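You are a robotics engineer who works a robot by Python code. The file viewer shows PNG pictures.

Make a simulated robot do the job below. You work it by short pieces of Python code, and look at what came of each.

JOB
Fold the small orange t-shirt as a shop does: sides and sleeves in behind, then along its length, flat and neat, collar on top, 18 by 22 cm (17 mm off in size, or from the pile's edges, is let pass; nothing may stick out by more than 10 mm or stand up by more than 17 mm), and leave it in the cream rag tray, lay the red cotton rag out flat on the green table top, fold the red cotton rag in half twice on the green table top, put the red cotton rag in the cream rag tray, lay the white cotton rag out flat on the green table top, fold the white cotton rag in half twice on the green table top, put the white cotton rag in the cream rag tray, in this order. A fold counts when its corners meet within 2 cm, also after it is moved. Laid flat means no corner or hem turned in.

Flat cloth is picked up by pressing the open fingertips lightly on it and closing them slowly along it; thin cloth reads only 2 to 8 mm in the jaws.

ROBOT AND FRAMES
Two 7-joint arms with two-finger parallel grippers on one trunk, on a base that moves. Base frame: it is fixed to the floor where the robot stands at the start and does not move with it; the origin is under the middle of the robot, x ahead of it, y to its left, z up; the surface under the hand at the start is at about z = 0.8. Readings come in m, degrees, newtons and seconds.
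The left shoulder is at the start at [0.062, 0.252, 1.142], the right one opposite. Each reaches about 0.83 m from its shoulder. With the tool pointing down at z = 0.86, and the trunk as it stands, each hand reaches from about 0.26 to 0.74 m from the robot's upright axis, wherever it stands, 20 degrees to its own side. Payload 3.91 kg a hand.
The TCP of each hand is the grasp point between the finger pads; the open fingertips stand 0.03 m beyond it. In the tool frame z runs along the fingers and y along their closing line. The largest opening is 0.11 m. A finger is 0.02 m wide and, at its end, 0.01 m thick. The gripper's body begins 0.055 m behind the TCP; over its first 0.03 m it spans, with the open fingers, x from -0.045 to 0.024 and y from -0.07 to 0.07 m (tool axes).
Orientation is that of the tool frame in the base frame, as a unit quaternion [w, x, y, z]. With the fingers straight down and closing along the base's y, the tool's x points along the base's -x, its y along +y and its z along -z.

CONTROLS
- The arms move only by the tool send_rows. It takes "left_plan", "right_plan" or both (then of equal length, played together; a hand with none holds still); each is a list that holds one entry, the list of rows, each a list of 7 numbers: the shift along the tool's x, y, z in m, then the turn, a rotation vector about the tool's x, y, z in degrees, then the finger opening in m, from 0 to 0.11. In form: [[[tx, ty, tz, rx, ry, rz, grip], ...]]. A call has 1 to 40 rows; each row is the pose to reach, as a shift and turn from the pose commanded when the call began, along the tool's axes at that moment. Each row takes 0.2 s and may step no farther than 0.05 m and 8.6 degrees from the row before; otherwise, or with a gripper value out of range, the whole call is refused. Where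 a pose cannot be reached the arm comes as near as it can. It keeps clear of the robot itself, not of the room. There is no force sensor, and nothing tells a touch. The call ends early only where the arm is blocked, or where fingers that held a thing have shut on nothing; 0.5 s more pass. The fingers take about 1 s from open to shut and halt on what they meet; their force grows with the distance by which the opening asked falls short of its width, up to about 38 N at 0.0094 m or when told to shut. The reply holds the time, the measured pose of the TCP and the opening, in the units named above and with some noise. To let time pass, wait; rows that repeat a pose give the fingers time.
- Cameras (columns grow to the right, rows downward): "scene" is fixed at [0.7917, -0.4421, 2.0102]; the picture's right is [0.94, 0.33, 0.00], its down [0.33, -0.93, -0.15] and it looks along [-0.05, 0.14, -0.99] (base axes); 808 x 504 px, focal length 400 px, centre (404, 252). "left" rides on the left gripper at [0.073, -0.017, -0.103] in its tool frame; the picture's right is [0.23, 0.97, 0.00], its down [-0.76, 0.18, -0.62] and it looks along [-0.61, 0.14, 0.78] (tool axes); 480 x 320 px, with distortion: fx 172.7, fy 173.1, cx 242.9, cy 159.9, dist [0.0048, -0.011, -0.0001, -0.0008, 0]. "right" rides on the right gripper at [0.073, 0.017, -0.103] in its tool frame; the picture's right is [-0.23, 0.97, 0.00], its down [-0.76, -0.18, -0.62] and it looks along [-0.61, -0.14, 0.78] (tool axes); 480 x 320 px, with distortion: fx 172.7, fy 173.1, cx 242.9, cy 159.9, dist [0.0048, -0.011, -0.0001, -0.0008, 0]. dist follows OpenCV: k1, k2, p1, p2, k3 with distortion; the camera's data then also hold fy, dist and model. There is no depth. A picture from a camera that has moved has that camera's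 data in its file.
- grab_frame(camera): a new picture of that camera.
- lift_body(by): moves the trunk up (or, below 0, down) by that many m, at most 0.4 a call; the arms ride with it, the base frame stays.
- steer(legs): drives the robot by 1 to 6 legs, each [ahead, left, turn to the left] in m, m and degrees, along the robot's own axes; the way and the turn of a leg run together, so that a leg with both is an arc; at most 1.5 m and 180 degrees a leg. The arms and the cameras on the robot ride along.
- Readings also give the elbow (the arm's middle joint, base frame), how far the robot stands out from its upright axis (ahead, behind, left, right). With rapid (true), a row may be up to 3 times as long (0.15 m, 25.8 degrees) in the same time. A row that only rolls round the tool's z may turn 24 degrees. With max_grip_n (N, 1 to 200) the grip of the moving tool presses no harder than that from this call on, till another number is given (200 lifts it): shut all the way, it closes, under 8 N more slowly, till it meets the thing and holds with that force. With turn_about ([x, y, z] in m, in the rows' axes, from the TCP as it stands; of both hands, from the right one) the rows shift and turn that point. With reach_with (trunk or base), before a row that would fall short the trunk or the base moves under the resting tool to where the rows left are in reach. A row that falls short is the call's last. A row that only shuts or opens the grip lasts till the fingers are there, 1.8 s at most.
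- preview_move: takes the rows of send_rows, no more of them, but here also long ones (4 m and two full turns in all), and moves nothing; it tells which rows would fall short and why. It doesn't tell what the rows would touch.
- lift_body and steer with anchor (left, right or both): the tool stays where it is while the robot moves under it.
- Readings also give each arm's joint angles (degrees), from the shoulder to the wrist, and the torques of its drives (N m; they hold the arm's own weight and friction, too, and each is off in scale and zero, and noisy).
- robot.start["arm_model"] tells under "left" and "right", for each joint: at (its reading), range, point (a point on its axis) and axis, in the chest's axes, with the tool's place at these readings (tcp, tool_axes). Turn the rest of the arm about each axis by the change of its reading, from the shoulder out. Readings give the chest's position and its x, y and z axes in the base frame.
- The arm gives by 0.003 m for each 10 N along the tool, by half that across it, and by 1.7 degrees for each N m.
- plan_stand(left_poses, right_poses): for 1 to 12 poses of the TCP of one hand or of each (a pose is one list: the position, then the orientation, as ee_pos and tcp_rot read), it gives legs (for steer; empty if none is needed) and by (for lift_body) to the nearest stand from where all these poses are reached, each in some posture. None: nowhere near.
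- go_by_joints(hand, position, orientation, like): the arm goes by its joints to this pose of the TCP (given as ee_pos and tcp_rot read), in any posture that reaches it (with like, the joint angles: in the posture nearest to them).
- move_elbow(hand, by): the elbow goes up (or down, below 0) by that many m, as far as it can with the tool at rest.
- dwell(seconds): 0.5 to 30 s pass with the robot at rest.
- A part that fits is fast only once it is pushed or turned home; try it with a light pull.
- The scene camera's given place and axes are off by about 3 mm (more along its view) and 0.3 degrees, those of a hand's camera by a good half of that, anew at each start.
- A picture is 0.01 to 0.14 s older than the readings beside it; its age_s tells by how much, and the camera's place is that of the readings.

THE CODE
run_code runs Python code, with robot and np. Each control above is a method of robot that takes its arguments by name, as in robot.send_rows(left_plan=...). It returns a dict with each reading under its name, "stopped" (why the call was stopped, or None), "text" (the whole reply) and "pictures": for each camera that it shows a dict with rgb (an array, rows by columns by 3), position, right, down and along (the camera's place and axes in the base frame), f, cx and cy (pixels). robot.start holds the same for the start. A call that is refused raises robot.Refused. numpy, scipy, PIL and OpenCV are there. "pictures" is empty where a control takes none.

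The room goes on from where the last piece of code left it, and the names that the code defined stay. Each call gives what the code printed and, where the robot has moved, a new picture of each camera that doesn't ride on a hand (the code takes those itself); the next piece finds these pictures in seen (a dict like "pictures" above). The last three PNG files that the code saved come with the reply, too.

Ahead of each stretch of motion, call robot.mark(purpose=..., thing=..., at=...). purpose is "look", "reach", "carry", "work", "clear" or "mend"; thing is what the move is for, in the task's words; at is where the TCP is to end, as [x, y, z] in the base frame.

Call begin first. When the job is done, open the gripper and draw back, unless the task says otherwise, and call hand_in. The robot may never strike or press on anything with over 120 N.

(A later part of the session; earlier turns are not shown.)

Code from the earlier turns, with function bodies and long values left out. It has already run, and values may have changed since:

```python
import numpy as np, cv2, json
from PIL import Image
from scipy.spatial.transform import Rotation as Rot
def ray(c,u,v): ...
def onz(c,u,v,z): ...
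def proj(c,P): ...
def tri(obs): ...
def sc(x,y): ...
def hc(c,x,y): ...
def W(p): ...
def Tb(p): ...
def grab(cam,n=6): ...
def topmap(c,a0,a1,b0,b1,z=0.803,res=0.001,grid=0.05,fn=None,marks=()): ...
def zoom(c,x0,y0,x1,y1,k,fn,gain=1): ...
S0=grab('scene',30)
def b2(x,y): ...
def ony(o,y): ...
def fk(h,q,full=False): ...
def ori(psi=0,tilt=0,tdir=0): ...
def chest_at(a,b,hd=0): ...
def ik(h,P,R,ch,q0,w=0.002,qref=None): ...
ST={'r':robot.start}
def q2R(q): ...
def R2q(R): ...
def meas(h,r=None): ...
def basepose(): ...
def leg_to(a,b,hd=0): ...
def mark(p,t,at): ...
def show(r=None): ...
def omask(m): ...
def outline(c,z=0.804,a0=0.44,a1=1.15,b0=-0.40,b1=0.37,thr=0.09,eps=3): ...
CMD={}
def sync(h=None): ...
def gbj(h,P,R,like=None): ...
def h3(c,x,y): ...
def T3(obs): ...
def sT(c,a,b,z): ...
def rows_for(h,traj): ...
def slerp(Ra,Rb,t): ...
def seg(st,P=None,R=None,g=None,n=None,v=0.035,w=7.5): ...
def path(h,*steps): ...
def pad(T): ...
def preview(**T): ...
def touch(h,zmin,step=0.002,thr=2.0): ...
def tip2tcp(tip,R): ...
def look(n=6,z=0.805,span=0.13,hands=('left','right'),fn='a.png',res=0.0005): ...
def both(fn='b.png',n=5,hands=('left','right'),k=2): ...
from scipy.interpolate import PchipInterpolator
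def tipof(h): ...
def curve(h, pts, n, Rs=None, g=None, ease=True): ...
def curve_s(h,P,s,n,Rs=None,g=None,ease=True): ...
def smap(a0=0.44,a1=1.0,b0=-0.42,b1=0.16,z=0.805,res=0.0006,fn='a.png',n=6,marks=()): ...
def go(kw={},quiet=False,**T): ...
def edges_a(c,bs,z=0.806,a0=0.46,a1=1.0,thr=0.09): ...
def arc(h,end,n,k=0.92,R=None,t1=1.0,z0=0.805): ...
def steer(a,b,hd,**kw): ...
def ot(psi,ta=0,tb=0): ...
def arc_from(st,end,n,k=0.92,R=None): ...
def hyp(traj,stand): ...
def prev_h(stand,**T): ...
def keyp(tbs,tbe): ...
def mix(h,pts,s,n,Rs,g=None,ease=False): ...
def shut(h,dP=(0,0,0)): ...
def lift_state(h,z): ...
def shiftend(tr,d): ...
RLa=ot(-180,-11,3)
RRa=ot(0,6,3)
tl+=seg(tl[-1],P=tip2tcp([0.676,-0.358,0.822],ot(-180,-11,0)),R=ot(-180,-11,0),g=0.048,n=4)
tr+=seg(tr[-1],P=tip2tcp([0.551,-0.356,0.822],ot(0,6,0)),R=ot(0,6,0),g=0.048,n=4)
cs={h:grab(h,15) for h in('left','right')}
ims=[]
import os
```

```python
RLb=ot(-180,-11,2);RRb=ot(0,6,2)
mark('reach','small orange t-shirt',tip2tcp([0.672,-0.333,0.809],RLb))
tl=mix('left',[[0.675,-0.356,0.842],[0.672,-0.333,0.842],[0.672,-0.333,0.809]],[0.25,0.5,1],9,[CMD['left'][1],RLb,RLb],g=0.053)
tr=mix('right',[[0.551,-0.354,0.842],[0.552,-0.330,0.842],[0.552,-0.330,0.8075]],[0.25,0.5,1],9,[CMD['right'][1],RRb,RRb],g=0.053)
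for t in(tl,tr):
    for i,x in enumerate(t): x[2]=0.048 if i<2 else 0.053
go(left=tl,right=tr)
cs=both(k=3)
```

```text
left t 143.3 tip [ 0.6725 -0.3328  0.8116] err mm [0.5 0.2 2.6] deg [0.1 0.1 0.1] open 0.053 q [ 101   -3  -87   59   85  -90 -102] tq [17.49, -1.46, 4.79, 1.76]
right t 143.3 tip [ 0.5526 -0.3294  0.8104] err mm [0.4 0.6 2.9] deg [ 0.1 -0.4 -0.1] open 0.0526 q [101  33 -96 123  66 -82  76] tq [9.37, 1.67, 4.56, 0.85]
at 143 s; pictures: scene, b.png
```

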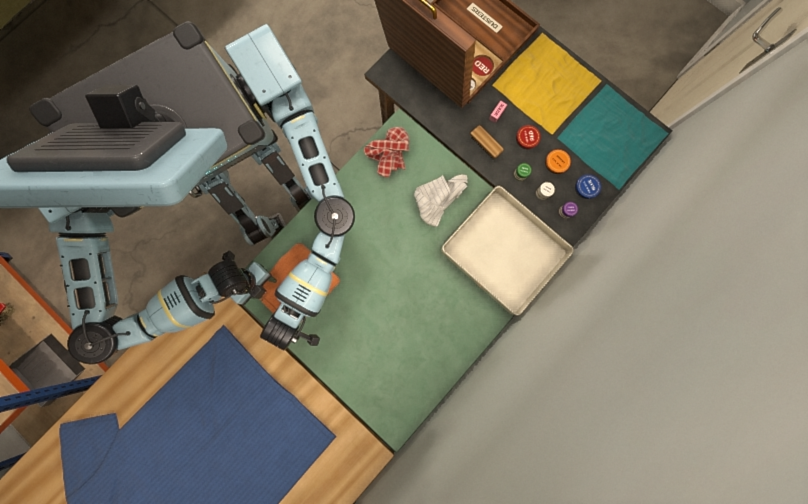

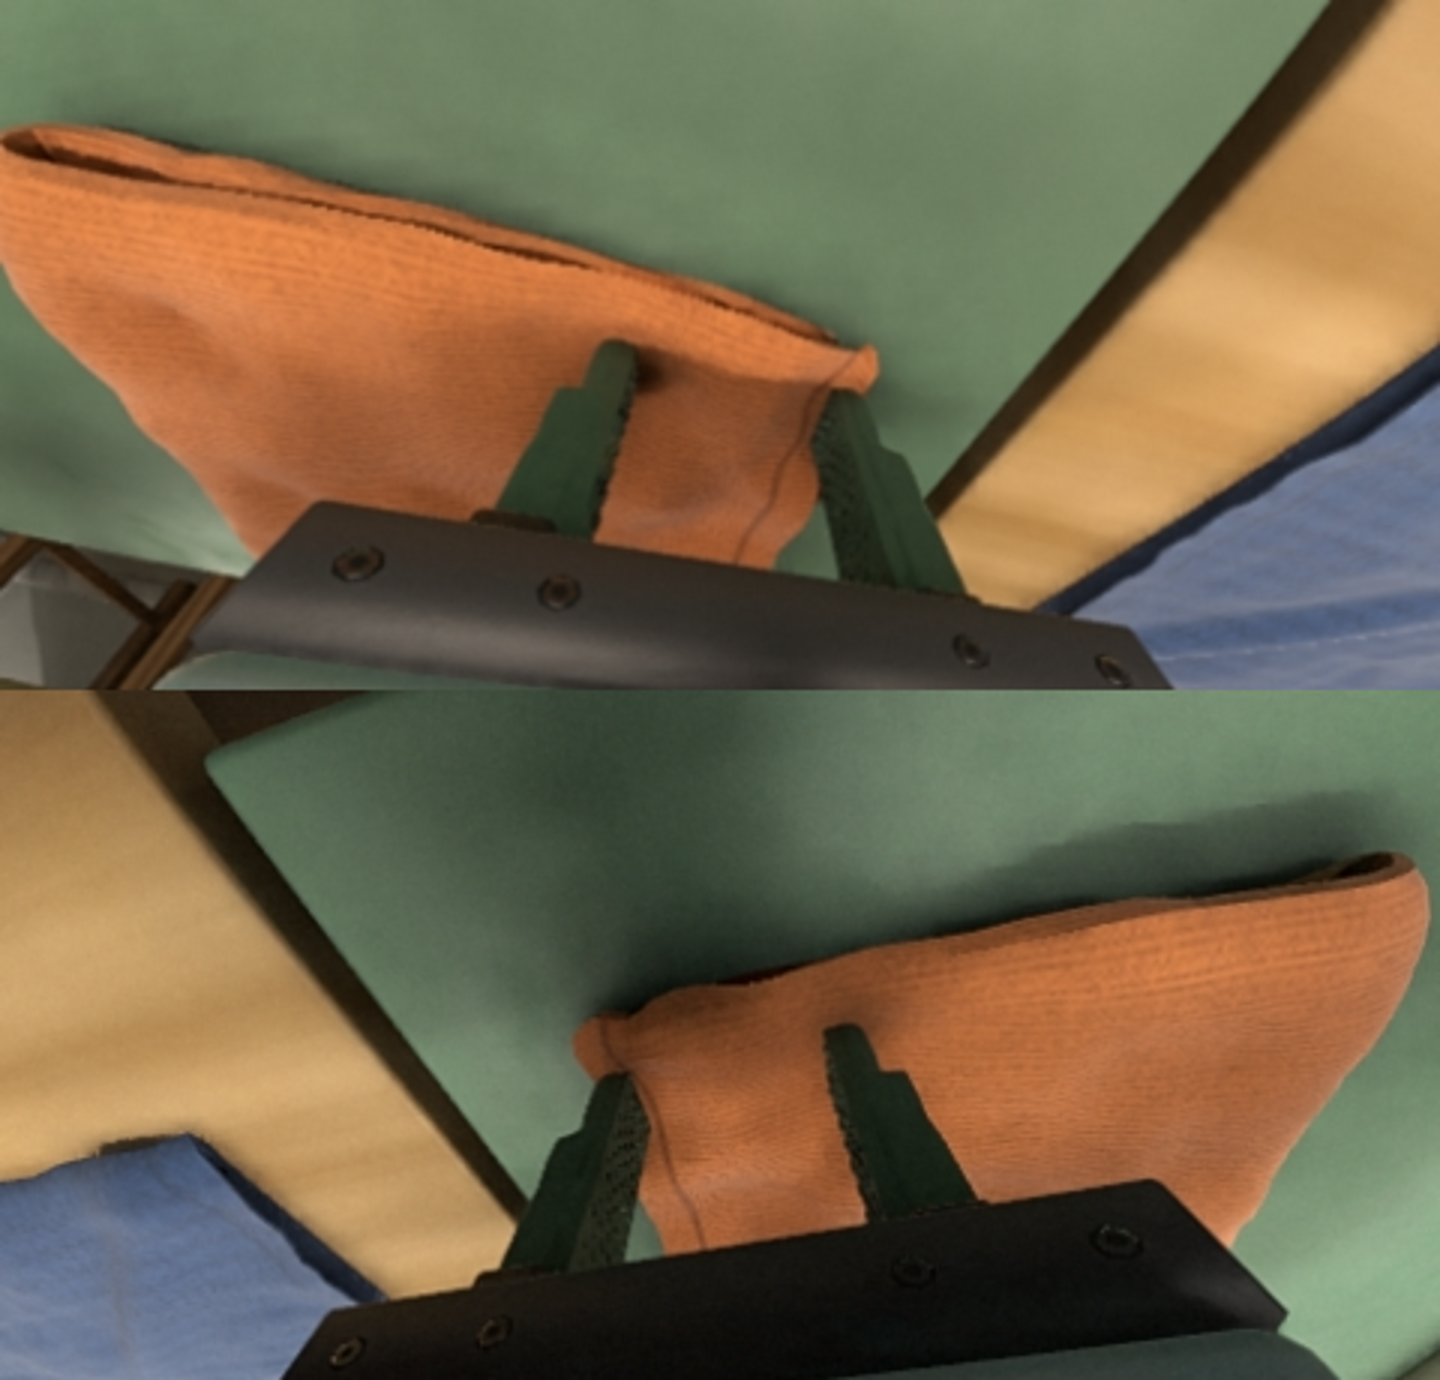

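```python
def shut(h,dP=(0,0,0),ts=(0.25,0.5,0.75,1.0)):
    g=CMD[h][2]; p=CMD[h][0]; return [[p+np.array(dP),CMD[h][1],g*(1-t)] for t in ts]
go(kw=dict(max_grip_n=20),left=shut('left',(0,0,-0.0015)),right=shut('right',(0,0,-0.0015)))
both(k=3,fn='a.png')
mark('carry','small orange t-shirt',[0.92,0.32,0.85])
tl=mix('left',[[0.672,-0.322,0.855]],[1],5,[RLb]);tr=mix('right',[[0.552,-0.319,0.855]],[1],5,[RRb])
go(left=tl,right=tr)
cs=both(k=3)
```

```text
left t 146.5 tip [ 0.6716 -0.3331  0.8116] err mm [-0.4  0.   4.1] deg [-0.2  0.  -0.1] open 0.0118 q [ 101   -3  -87   60   85  -90 -102] tq [16.88, 0.21, 4.16, 1.45]
right t 146.5 tip [ 0.5526 -0.3292  0.8102] err mm [0.5 0.7 4.2] deg [ 0.2 -0.2 -0.1] open 0.0113 q [102  33 -97 123  67 -81  76] tq [8.25, 0.62, 3.01, 0.55]
left t 148.0 tip [ 0.6722 -0.3219  0.8555] err mm [0.2 0.2 0.5] deg [-0.2  0.  -0.1] open 0.0113 q [105   0 -85  66  88 -93 -98] tq [20.91, -0.61, 7.32, 1.15]
right t 148.0 tip [ 0.5522 -0.3192  0.855 ] err mm [ 0.1 -0.3 -0. ] deg [ 0.2 -0.1 -0. ] open 0.0108 q [106  32 -92 126  73 -85  78] tq [11.9, 0.19, 6.43, 0.31]
at 148 s; pictures: scene, a.png, b.png
```

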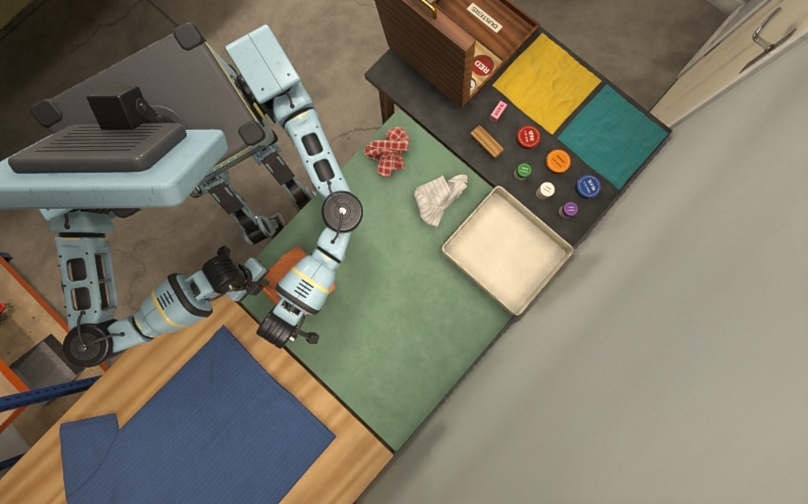

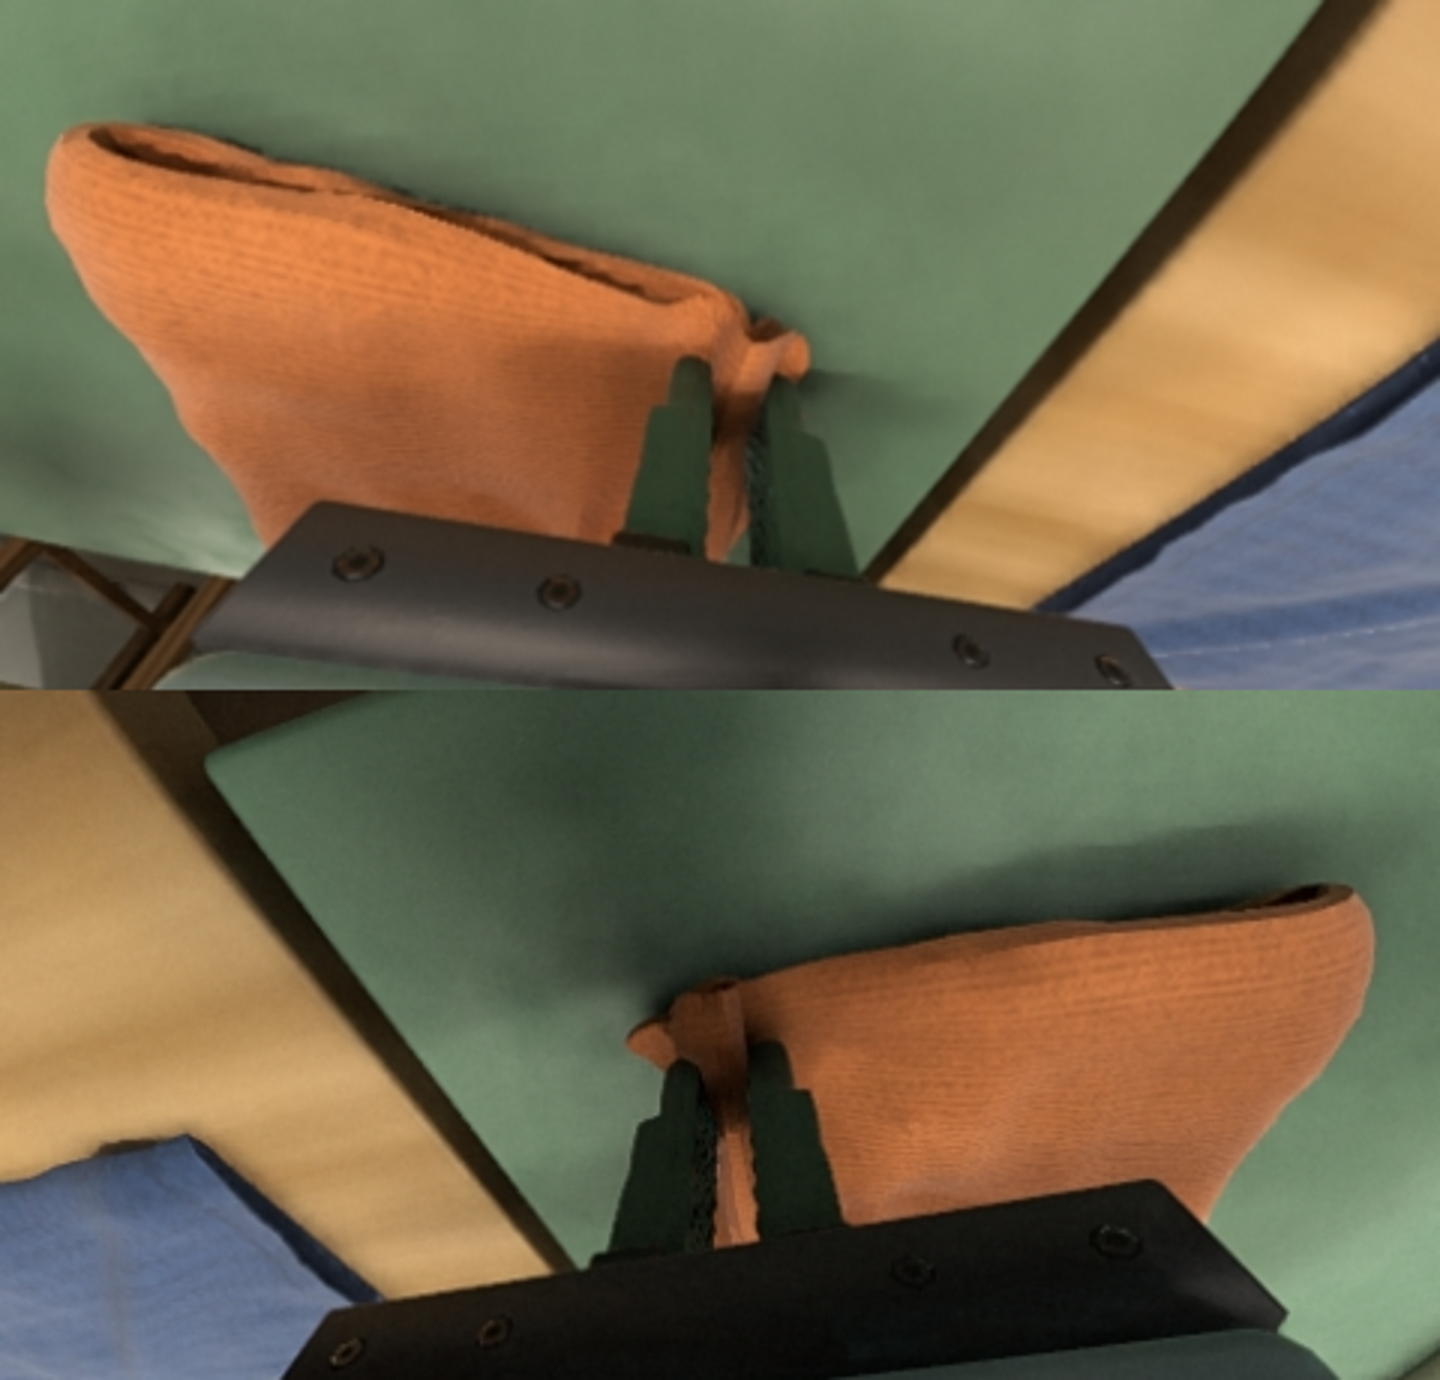

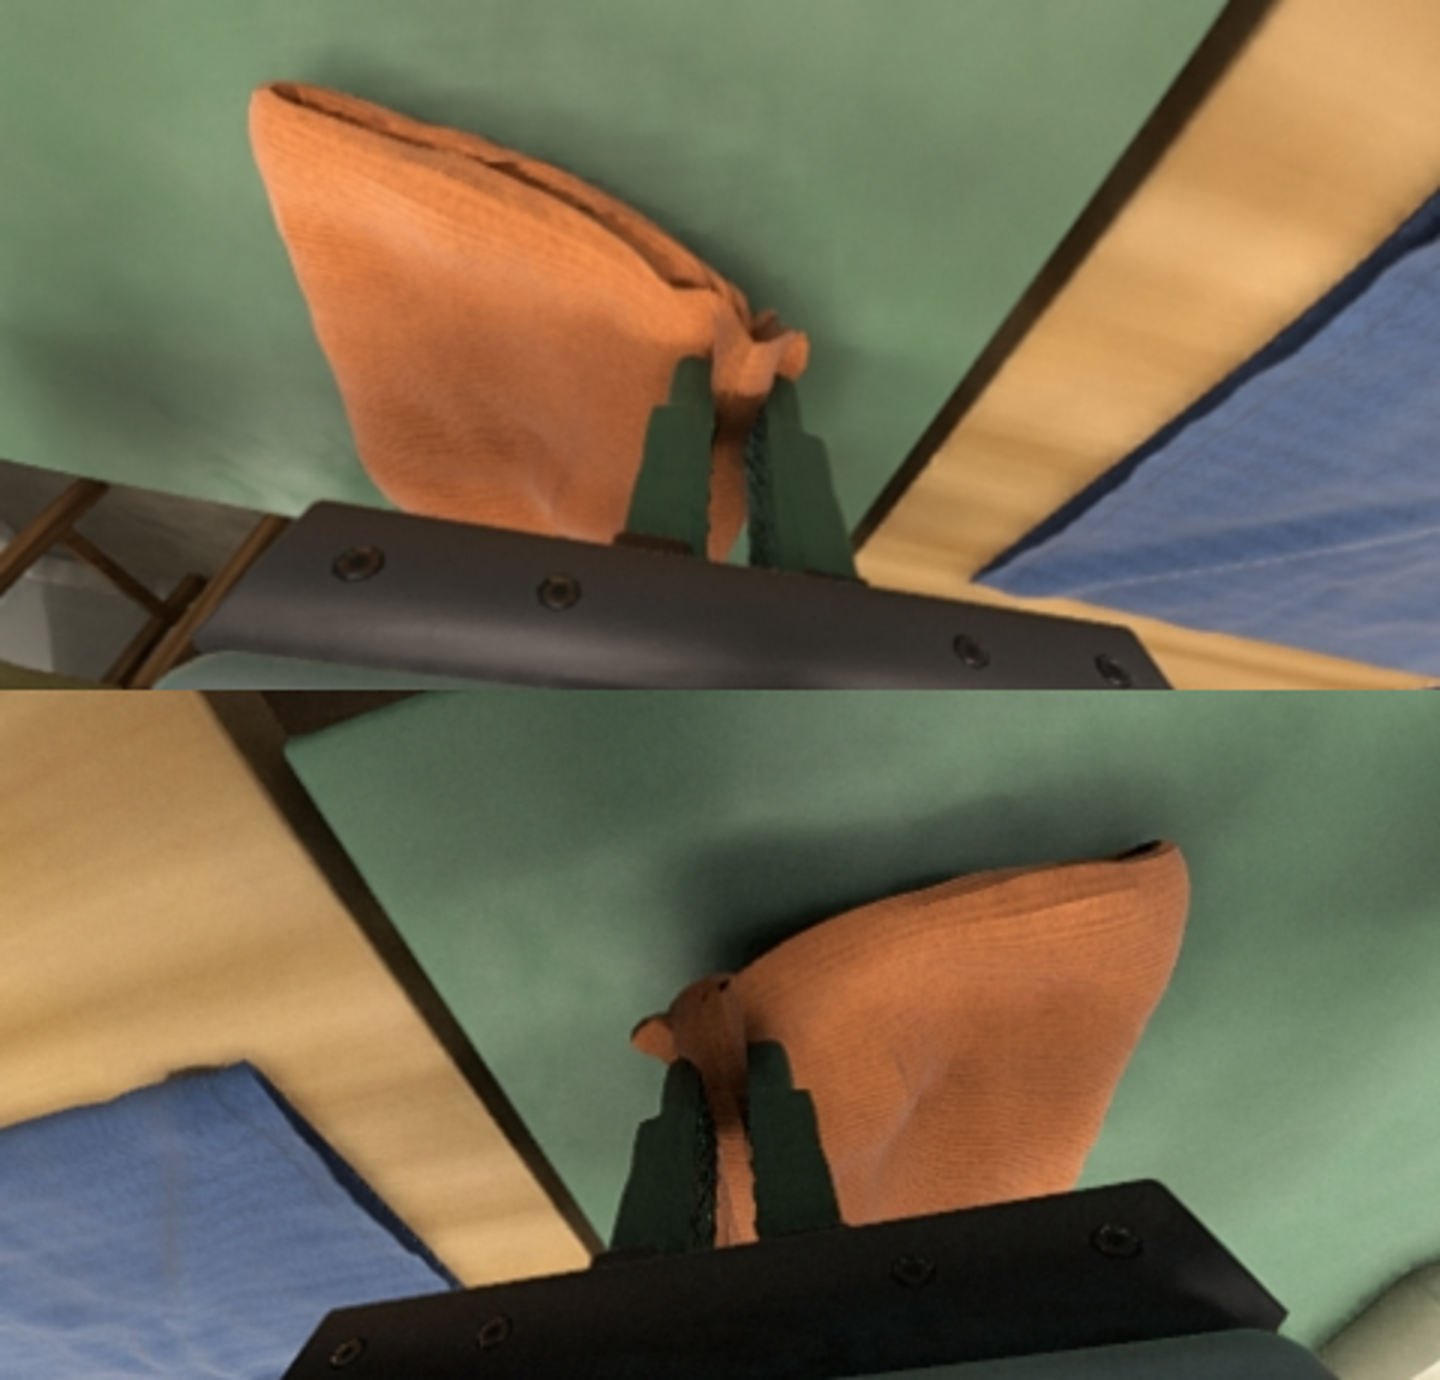

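```python
def pair(C,phi,tb,half=0.06,ta=(-11,6)):
    Rz=Rot.from_euler('z',phi,degrees=True).as_matrix(); out={}
    for h,s,psi,t in(('left',1,-180,ta[0]),('right',-1,0,ta[1])):
        R=Rz@Rot.from_euler('x',tb,degrees=True).as_matrix()@ot(psi,t,0)
        out[h]=[np.array(C,float)+Rz@np.array([s*half,0,0])-0.03*R[:,2],R,CMD[h][2]]
    return out
def pairpath(keys,n,ease=True,half=0.06):
    K=np.array(keys,float); d=np.linalg.norm(np.diff(K[:,:3],axis=0),axis=1)+np.abs(np.diff(K[:,3]))*0.003+np.abs(np.diff(K[:,4]))*0.002
    s=np.r_[0,np.cumsum(d)]/d.sum(); f=PchipInterpolator(s,K); t=np.arange(1,n+1)/n
    if ease: t=0.5*t+0.5*(1-np.cos(np.pi*t))/2
    P=[pair(k[:3],k[3],k[4],half) for k in f(t)]
    return {h:[p[h] for p in P] for h in('left','right')}
print(pair([0.612,-0.3205,0.855],0,2)['left'][1][:,2],CMD['left'][1][:,2])
for st in[(0.26,0.07,9),(0.28,0.07,8),(0.28,0.04,12)]:
    chs=chest_at(*st);print(st)
    for C,tb in(([0.85,0.232,1.04],-20),([1.0,0.232,1.04],-40),([1.10,0.232,0.98],-50),([1.04,0.232,0.89],-42),([0.975,0.232,0.825],-28),([0.92,0.232,0.83],-15)):
        p=pair(C,90,tb);s=''
        for h in p:
            q,e,er,pts=ik(h,p[h][0],p[h][1],chs,[100,15,-75,50,65,-80,-60]);s+=' %s e%.3f q%s elb%s'%(h[0],e,q.round().astype(int),pts[3].round(2))
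        print('  ',C,s)
```

```text
[-0.1908  0.0343 -0.981 ] [-0.1908  0.0347 -0.981 ]
(0.26, 0.07, 9)
   [0.85, 0.232, 1.04]  l e0.000 q[110  30 -63  87  77 -92 -47] elb[0.56 0.52 1.12] r e0.000 q[ 114    7  -68   79   64 -100  -17] elb[ 0.69 -0.13  1.14]
   [1.0, 0.232, 1.04]  l e0.000 q[111  18 -65  61  64 -67 -64] elb[0.59 0.46 1.12] r e0.000 q[115   2 -73  55  48 -77 -31] elb[ 0.69 -0.1   1.14]
   [1.1, 0.232, 0.98]  l e0.007 q[112  -4 -64  11  74 -39 -95] elb[0.62 0.33 1.13] r e0.008 q[113 -15 -82  11  52 -44 -46] elb[ 0.65 -0.01  1.13]
   [1.04, 0.232, 0.89]  l e0.000 q[101  10 -69  41  63 -47 -74] elb[0.6  0.41 1.06] r e0.000 q[104  -5 -80  36  42 -56 -33] elb[ 0.67 -0.06  1.08]
   [0.975, 0.232, 0.825]  l e0.000 q[ 96  14 -70  50  65 -58 -69] elb[0.58 0.43 1.04] r e0.000 q[ 99  -2 -78  45  49 -65 -32] elb[ 0.67 -0.08  1.05]
   [0.92, 0.232, 0.83]  l e0.000 q[ 97  17 -70  57  70 -73 -65] elb[0.58 0.45 1.04] r e0.000 q[ 99   1 -75  51  58 -77 -33] elb[ 0.67 -0.09  1.05]
(0.28, 0.07, 8)
   [0.85, 0.232, 1.04]  l e0.000 q[109  34 -62  94  78 -93 -44] elb[0.57 0.53 1.12] r e0.000 q[ 113    6  -68   82   65 -102  -14] elb[ 0.71 -0.13  1.14]
   [1.0, 0.232, 1.04]  l e0.000 q[109  23 -64  70  63 -69 -59] elb[0.6  0.48 1.11] r e0.000 q[114   2 -73  61  47 -80 -29] elb[ 0.71 -0.11  1.14]
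   [1.1, 0.232, 0.98]  l e0.000 q[108   8 -67  35  65 -44 -78] elb[0.63 0.39 1.1 ] r e0.000 q[113 -13 -82  18  48 -49 -41] elb[ 0.68 -0.02  1.13]
   [1.04, 0.232, 0.89]  l e0.000 q[ 98  17 -69  55  59 -50 -65] elb[0.61 0.44 1.05] r e0.000 q[103  -2 -79  45  39 -60 -29] elb[ 0.69 -0.08  1.07]
   [0.975, 0.232, 0.825]  l e0.000 q[ 94  21 -70  61  62 -60 -62] elb[0.59 0.46 1.03] r e0.000 q[ 98   0 -78  51  46 -68 -29] elb[ 0.69 -0.1   1.04]
   [0.92, 0.232, 0.83]  l e0.000 q[ 95  23 -70  67  69 -74 -60] elb[0.59 0.47 1.04] r e0.000 q[ 98   1 -75  57  57 -79 -29] elb[ 0.69 -0.11  1.04]
(0.28, 0.04, 12)
   [0.85, 0.232, 1.04]  l e0.000 q[110  31 -62  89  78 -92 -50] elb[0.55 0.51 1.12] r e0.000 q[ 113    7  -68   82   64 -102  -12] elb[ 0.72 -0.14  1.14]
   [1.0, 0.232, 1.04]  l e0.000 q[110  19 -64  63  65 -67 -66] elb[0.59 0.45 1.12] r e0.000 q[114   4 -73  61  46 -81 -26] elb[ 0.72 -0.12  1.14]
   [1.1, 0.232, 0.98]  l e0.003 q[111  -4 -62  11  76 -41 -99] elb[0.62 0.32 1.13] r e0.000 q[113  -9 -82  23  45 -52 -36] elb[ 0.69 -0.04  1.13]
   [1.04, 0.232, 0.89]  l e0.000 q[100  11 -68  45  64 -48 -75] elb[0.59 0.4  1.06] r e0.000 q[103  -1 -79  46  38 -62 -26] elb[ 0.7  -0.09  1.07]
   [0.975, 0.232, 0.825]  l e0.000 q[ 95  16 -70  53  66 -59 -71] elb[0.58 0.42 1.03] r e0.000 q[ 98   1 -77  52  45 -69 -26] elb[ 0.7  -0.11  1.04]
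   [0.92, 0.232, 0.83]  l e0.000 q[ 96  18 -70  59  71 -74 -67] elb[0.57 0.44 1.04] r e0.000 q[ 98   3 -75  57  56 -80 -26] elb[ 0.7  -0.11  1.04]
at 148 s; pictures: none, as the robot has not moved
```

```python
def boxd(p): return np.linalg.norm([max(0.28-p[0],0,p[0]-0.61),max(0.50-p[1],0),max(p[2]-1.06,0)])
keys=(([0.95,0.232,1.04],-28),([1.065,0.232,0.98],-48),([1.03,0.232,0.90],-42),([0.975,0.232,0.825],-28),([0.92,0.232,0.83],-15))
for st in[(0.27,0.0,12),(0.28,0.0,10),(0.28,-0.02,14),(0.29,-0.02,12),(0.27,0.02,12),(0.28,0.0,14)]:
    chs=chest_at(*st);s=''
    for C,tb in keys:
        p=pair(C,90,tb)
        ql,el,_,pl=ik('left',*p['left'][:2],chs,[100,15,-75,50,65,-80,-60]);qr,er,_,pr=ik('right',*p['right'][:2],chs,[100,15,-75,50,65,-80,-60])
        s+=' |l4 %d r4 %d r2 %d e%.3f box %.2f'%(ql[3],qr[3],qr[1],max(el,er),boxd(pl[3]))
    print(st,s)
```

```text
(0.27, 0.0, 12)  |l4 61 r4 48 r2 -5 e0.000 box 0.11 |l4 33 r4 11 r2 -18 e0.002 box 0.15 |l4 43 r4 28 r2 -11 e0.000 box 0.12 |l4 45 r4 30 r2 -11 e0.000 box 0.11 |l4 53 r4 39 r2 -7 e0.000 box 0.10
(0.28, 0.0, 10)  |l4 68 r4 47 r2 -7 e0.000 box 0.09 |l4 46 r4 11 r2 -21 e0.002 box 0.12 |l4 53 r4 27 r2 -14 e0.000 box 0.09 |l4 55 r4 29 r2 -13 e0.000 box 0.09 |l4 61 r4 39 r2 -10 e0.000 box 0.07
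(0.28, -0.02, 14)  |l4 60 r4 50 r2 -4 e0.000 box 0.12 |l4 31 r4 20 r2 -14 e0.000 box 0.17 |l4 42 r4 33 r2 -9 e0.000 box 0.13 |l4 44 r4 34 r2 -9 e0.000 box 0.13 |l4 52 r4 42 r2 -6 e0.000 box 0.11
(0.29, -0.02, 12)  |l4 67 r4 49 r2 -7 e0.000 box 0.10 |l4 45 r4 18 r2 -17 e0.000 box 0.13 |l4 52 r4 32 r2 -12 e0.000 box 0.11 |l4 54 r4 33 r2 -12 e0.000 box 0.10 |l4 60 r4 41 r2 -9 e0.000 box 0.09
(0.27, 0.02, 12)  |l4 62 r4 54 r2 0 e0.000 box 0.10 |l4 35 r4 30 r2 -8 e0.000 box 0.14 |l4 44 r4 39 r2 -5 e0.000 box 0.11 |l4 47 r4 40 r2 -5 e0.000 box 0.10 |l4 54 r4 47 r2 -2 e0.000 box 0.08
(0.28, 0.0, 14)  |l4 61 r4 56 r2 0 e0.000 box 0.11 |l4 34 r4 35 r2 -6 e0.000 box 0.15 |l4 44 r4 42 r2 -3 e0.000 box 0.12 |l4 46 r4 43 r2 -3 e0.000 box 0.11 |l4 53 r4 49 r2 -1 e0.000 box 0.09
at 148 s; pictures: none, as the robot has not moved
```

```python
T=pairpath([[0.612,-0.3205,0.855,0,2],[0.625,-0.275,0.95,2,0],[0.70,-0.26,1.03,25,-8],[0.875,-0.256,1.06,60,-25]],22)
r=preview(**T)
if 'every row' in r['text']:
    mark('carry','small orange t-shirt',[0.975,0.29,0.85])
    go(**T);cs=both(k=3)
```

```text
every row is in reach
left t 156.0 tip [ 0.9048 -0.2043  1.0602] err mm [-0.2 -0.3  0.2] deg [0.1 0.  0. ] open 0.0106 q [117  24 -71  67  82 -81 -65] tq [22.85, 1.98, 6.95, 1.63]
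right t 156.0 tip [ 0.8447 -0.3075  1.0602] err mm [-0.4  0.4  0.2] deg [ 0.2 -0.2  0. ] open 0.0101 q [126   2 -86  61  75 -85 -18] tq [16.87, 2.5, 6.05, -1.05]
at 156 s; pictures: scene, b.png
```

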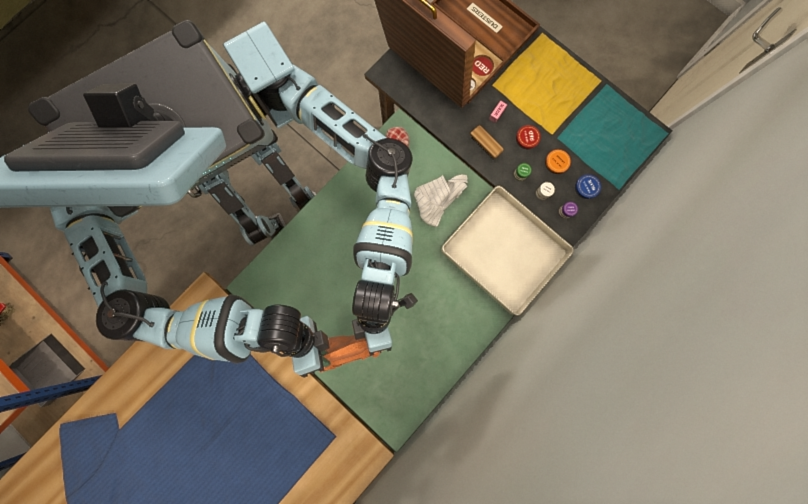

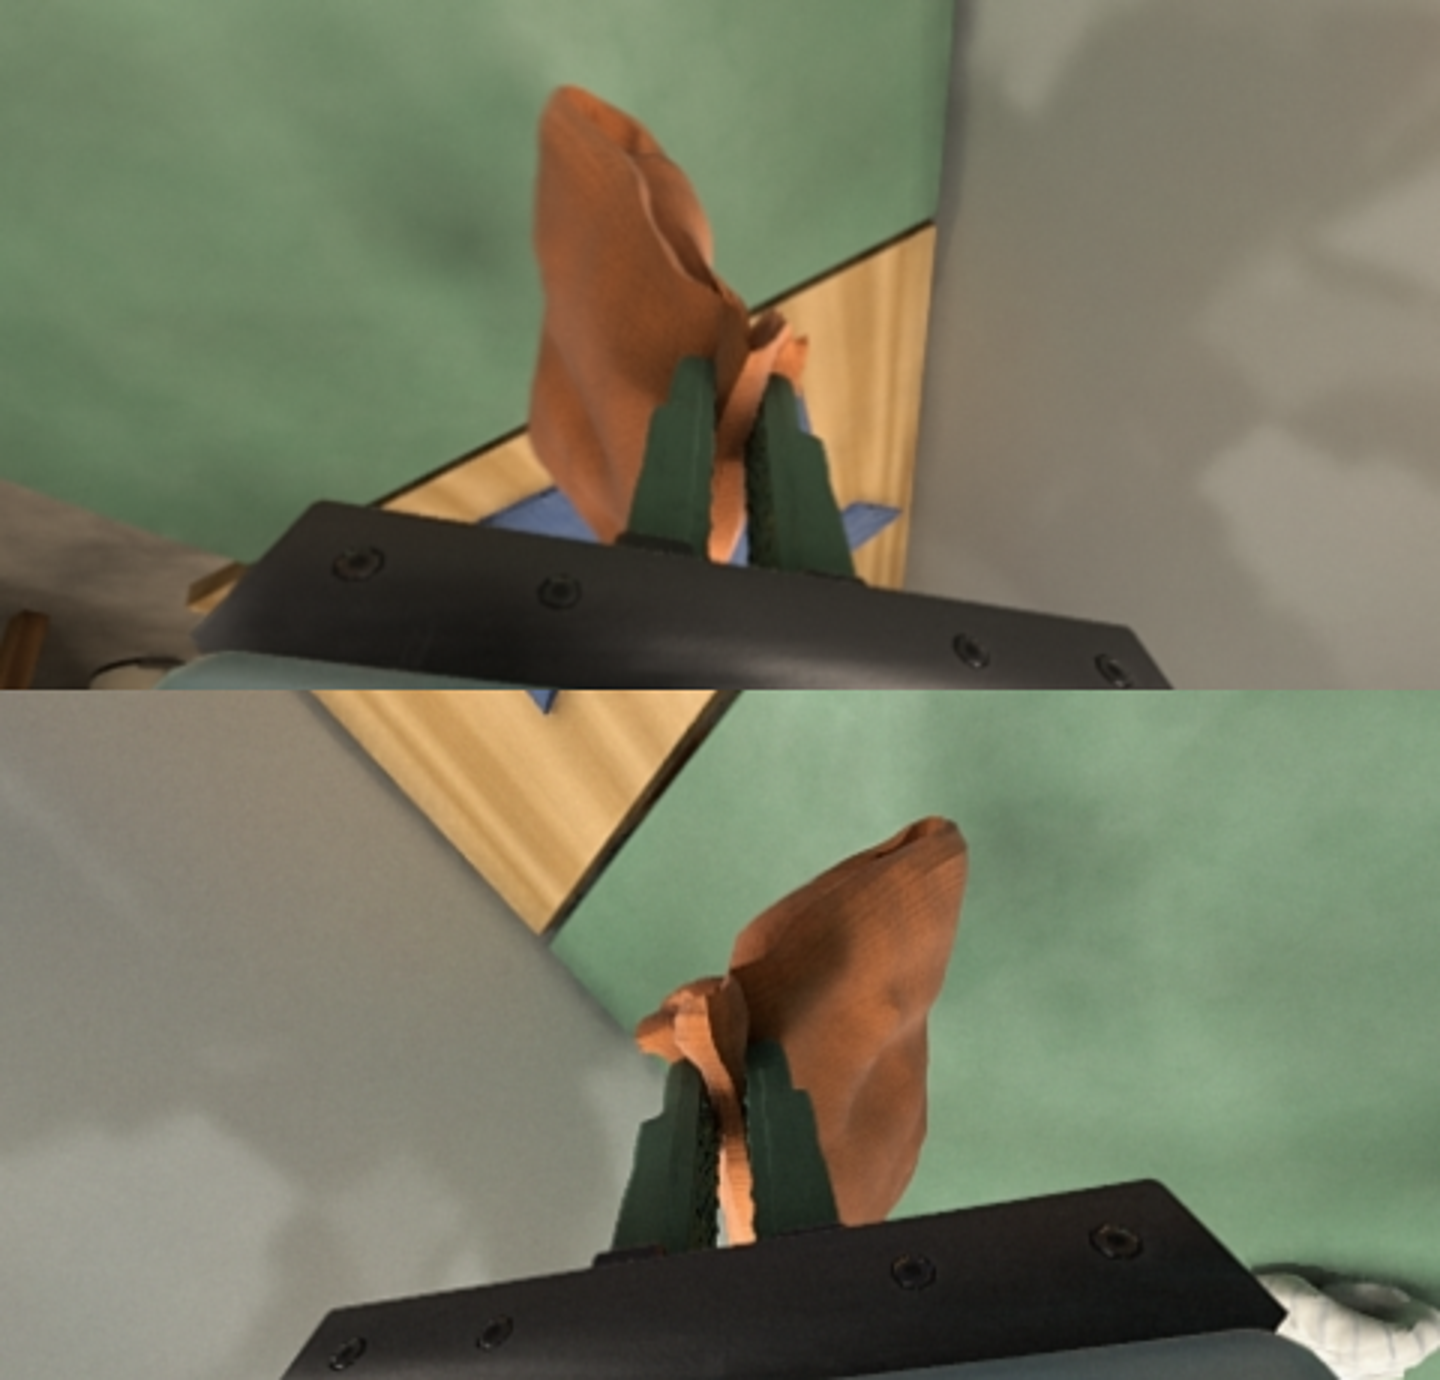

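```python
def after(p,st):
    a0,b0,h0=basepose(); return Rot.from_euler('z',st[2]-h0,degrees=True).apply(np.array(p)-[a0,b0,0])+[st[0],st[1],0]
st=(0.28,-0.01,14)
e=after(Tb(ST['r']['left_elbow']),st);print(e,boxd(e),after(tipof('left'),st),after(tipof('right'),st))
if boxd(e)>0.085:
    steer(*st)
    cs=both(k=3)
```

```text
[0.5594 0.4346 1.1629] 0.12194231667518962 [0.9229 0.2825 1.06  ] [0.9227 0.1625 1.06  ]
['stands out: [0.72, 0.29, 0.44, 0.31]']
t 164.3 stopped None base [ 0.282 -0.011 14.1  ] chest [0.324 0.001 1.155]
  left [0.9113 0.2856 1.086 ] z [ 0.41 -0.19 -0.89] x [ 0.09  0.98 -0.17] open 0.0106 q [117.1, 24.3, -71.2, 67.0, 81.8, -81.2, -64.9] elb [0.56 0.43 1.16]
  right [0.9102 0.1574 1.0869] z [ 0.42  0.1  -0.9 ] x [ 0.04 -0.99 -0.1 ] open 0.0098 q [126.2, 2.3, -86.0, 61.2, 74.8, -85.4, -18.2] elb [ 0.72 -0.15  1.21]
at 165 s; pictures: scene, b.png
```

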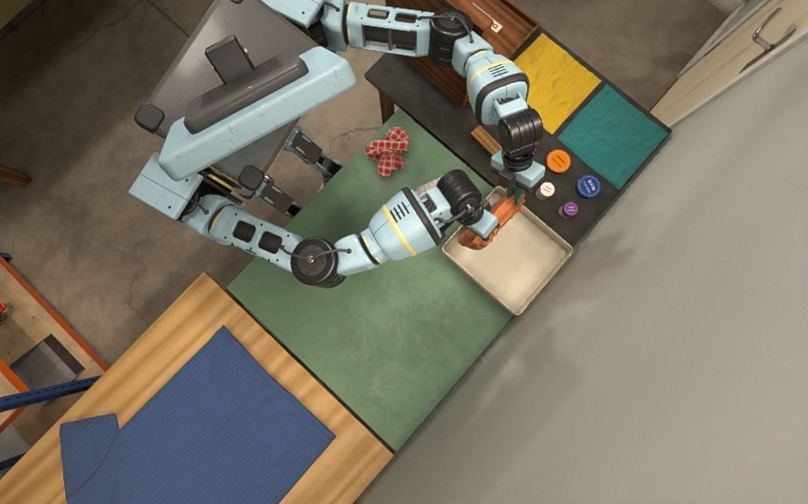

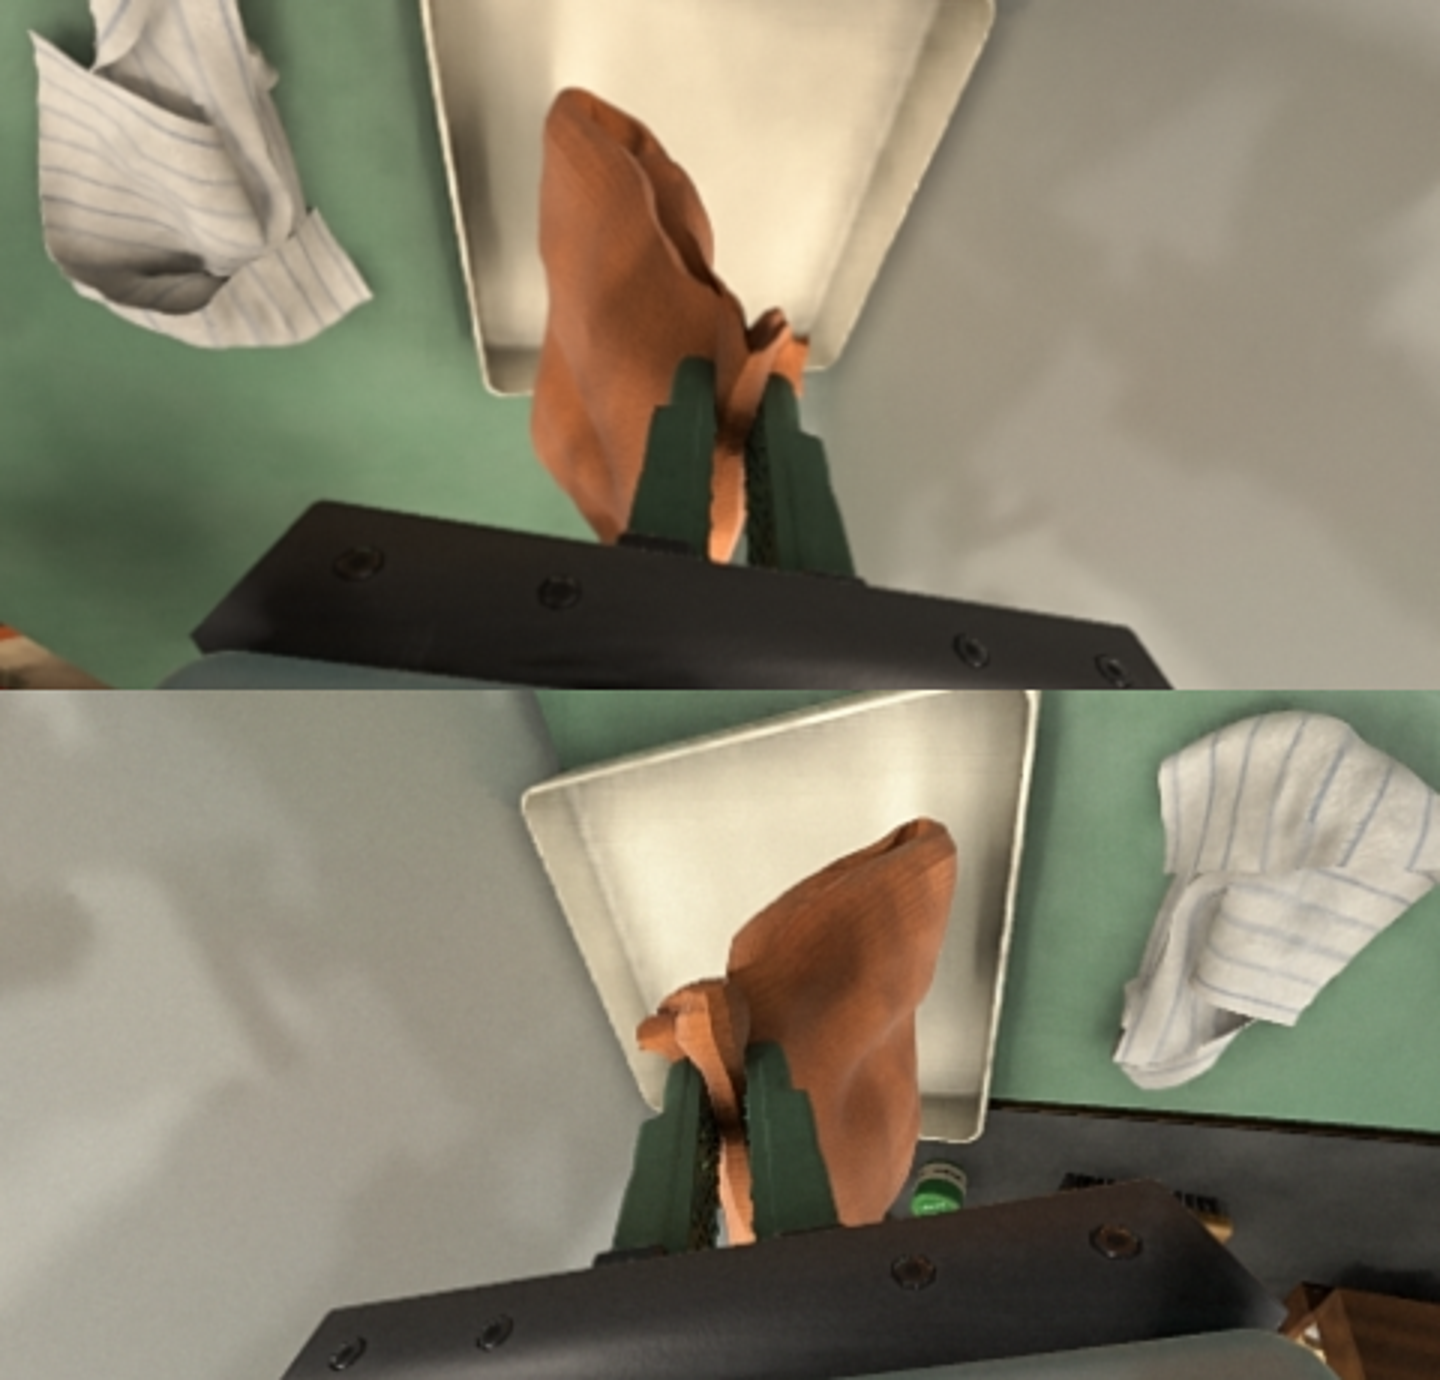

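```python
CW1={h:grab(h,10) for h in('left','right')}
Lc,Rc=CW1['left'],CW1['right']
print('far right rim',T3([h3(Lc,834,368),h3(Rc,524,103)]))
print('near right rim',T3([h3(Lc,492,391),h3(Rc,1033,3)]))
print('far left rim',T3([h3(Rc,657,420),sT(S0,1.157,0.391,0.803)]))
print('near left rim',T3([h3(Rc,980,449),sT(S0,0.856,0.391,0.803)]))
ims=[]
for c in(Lc,Rc):
    topmap(c,0.80,1.2,0.05,0.42,z=0.86,res=0.0006,grid=0.02,fn='a.png');ims.append(np.array(Image.open('a.png')))
Image.fromarray(np.hstack(ims)).save('a.png')
def ona(o,b):
    p,d=ray(*o);p=Tb(p);d=Tb(d);return (p+d*(b-p[1])/d[1]).round(3)
print('pile left-bottom',ona(h3(Lc,570,90),0.305),'right-bottom',ona(h3(Rc,930,130),0.135))
S=smap(0.6,1.2,0.0,0.55,fn='b.png')
```

```text
far right rim (array([1.1507, 0.1034, 0.8559]), [0.0051, 0.0051])
near right rim (array([0.8621, 0.1107, 0.8592]), [0.0014, 0.0014])
far left rim (array([1.1485, 0.3695, 0.8505]), [0.0028, 0.0028])
near left rim (array([0.8584, 0.3776, 0.8359]), [0.0011, 0.0011])
pile left-bottom [0.909 0.305 0.905] right-bottom [0.89  0.135 0.922]
at 169 s; pictures: a.png, b.png
```

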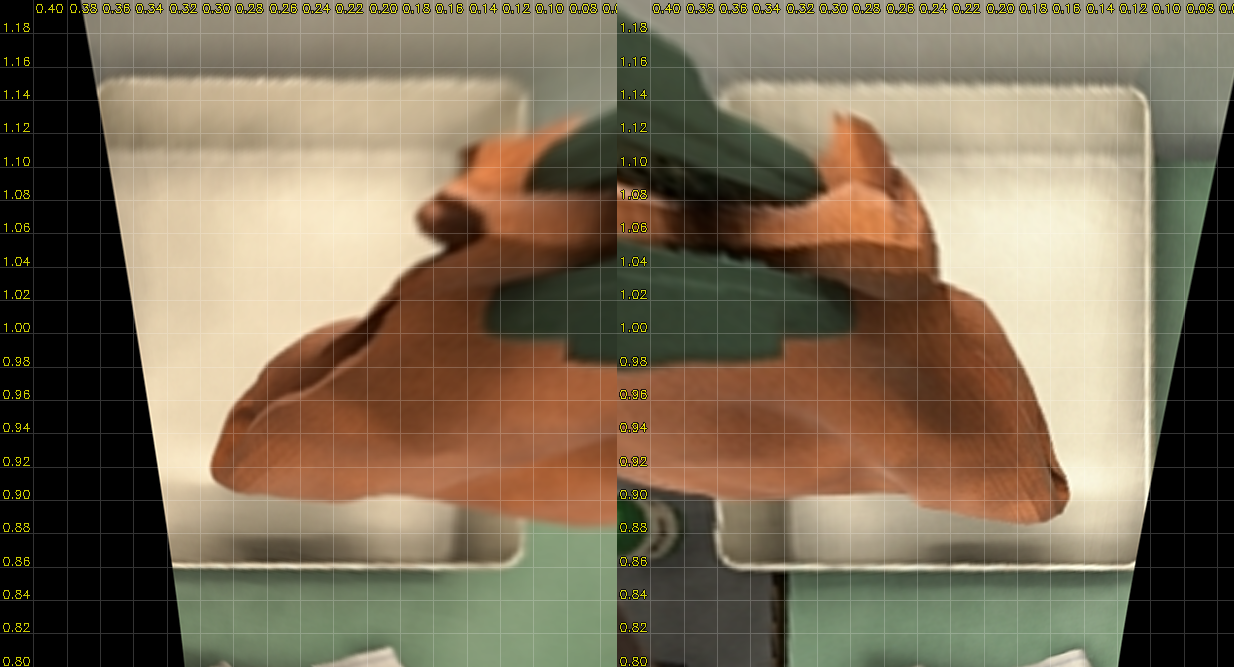

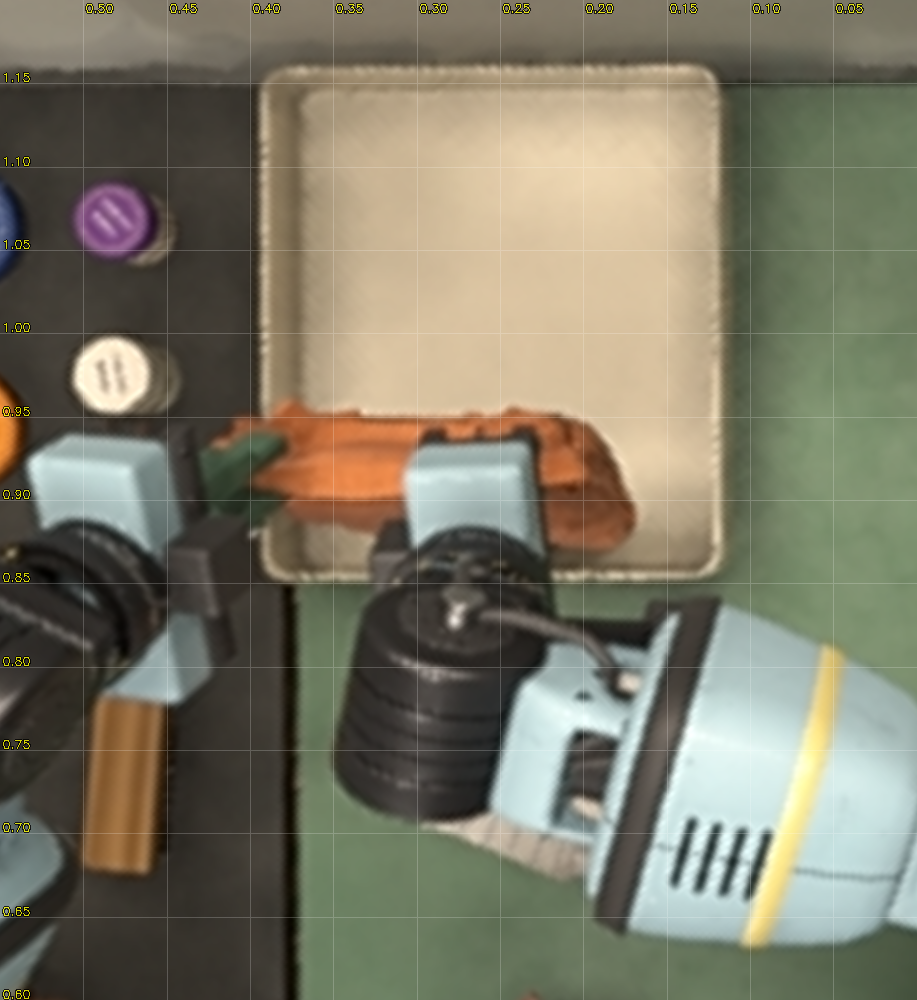

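```python
C0=(tipof('left')+tipof('right'))/2;print(C0,np.linalg.norm(tipof('left')-tipof('right')))
for a_,t_ in((1.09,-55),(1.08,-52),(1.07,-50)):
    T=pairpath([[*C0,90,-25],[1.02,0.232,1.03,90,-42],[a_,0.234,0.968,90,t_]],11)
    r=preview(**T)
    if 'every row' in r['text']: break
print(a_,t_)
if 'every row' in r['text']:
    go(**T);cs=both(k=3);show()
    S=smap(0.6,1.2,0.0,0.55,fn='a.png')
```

```text
[0.9233 0.2202 1.0596] 0.11941065569215074
right hand would fall short: row 11 (row 11: the arm would meet the robot's body; short by 0.005 m and 1.0 degrees; the last pose is in reach with the trunk moved by -0.05 m; with reach_with the robot looks for a place from which the rows are in reach)
every row is in reach
1.08 -52
left t 172.4 tip [1.0793 0.2932 0.9687] err mm [-0.7 -0.7  0.7] deg [-0.1 -0.1 -0.2] open 0.0101 q [106   6 -65  28  75 -40 -95] tq [24.92, 1.66, 3.83, 3.71]
right t 172.4 tip [1.0796 0.1735 0.9683] err mm [-0.4 -0.4  0.3] deg [-0.   0.1  0. ] open 0.0091 q [113 -15 -95  19  51 -50 -28] tq [18.67, 0.73, 2.28, -1.23]
t 172.4 stopped None base [ 0.282 -0.011 14.1  ] chest [0.324 0.001 1.155]
  left [1.0561 0.299  0.9868] z [ 0.77 -0.19 -0.6 ] x [ 0.15  0.98 -0.12] open 0.0101 q [106.1, 6.2, -64.6, 28.0, 74.8, -40.3, -95.0] elb [0.6  0.34 1.1 ]
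  right [1.0561 0.1704 0.9867] z [ 0.78  0.1  -0.61] x [ 0.08 -0.99 -0.06] open 0.0091 q [112.6, -14.6, -95.1, 19.4, 50.8, -49.6, -27.7] elb [ 0.68 -0.06  1.13]
at 173 s; pictures: scene, b.png, a.png
```

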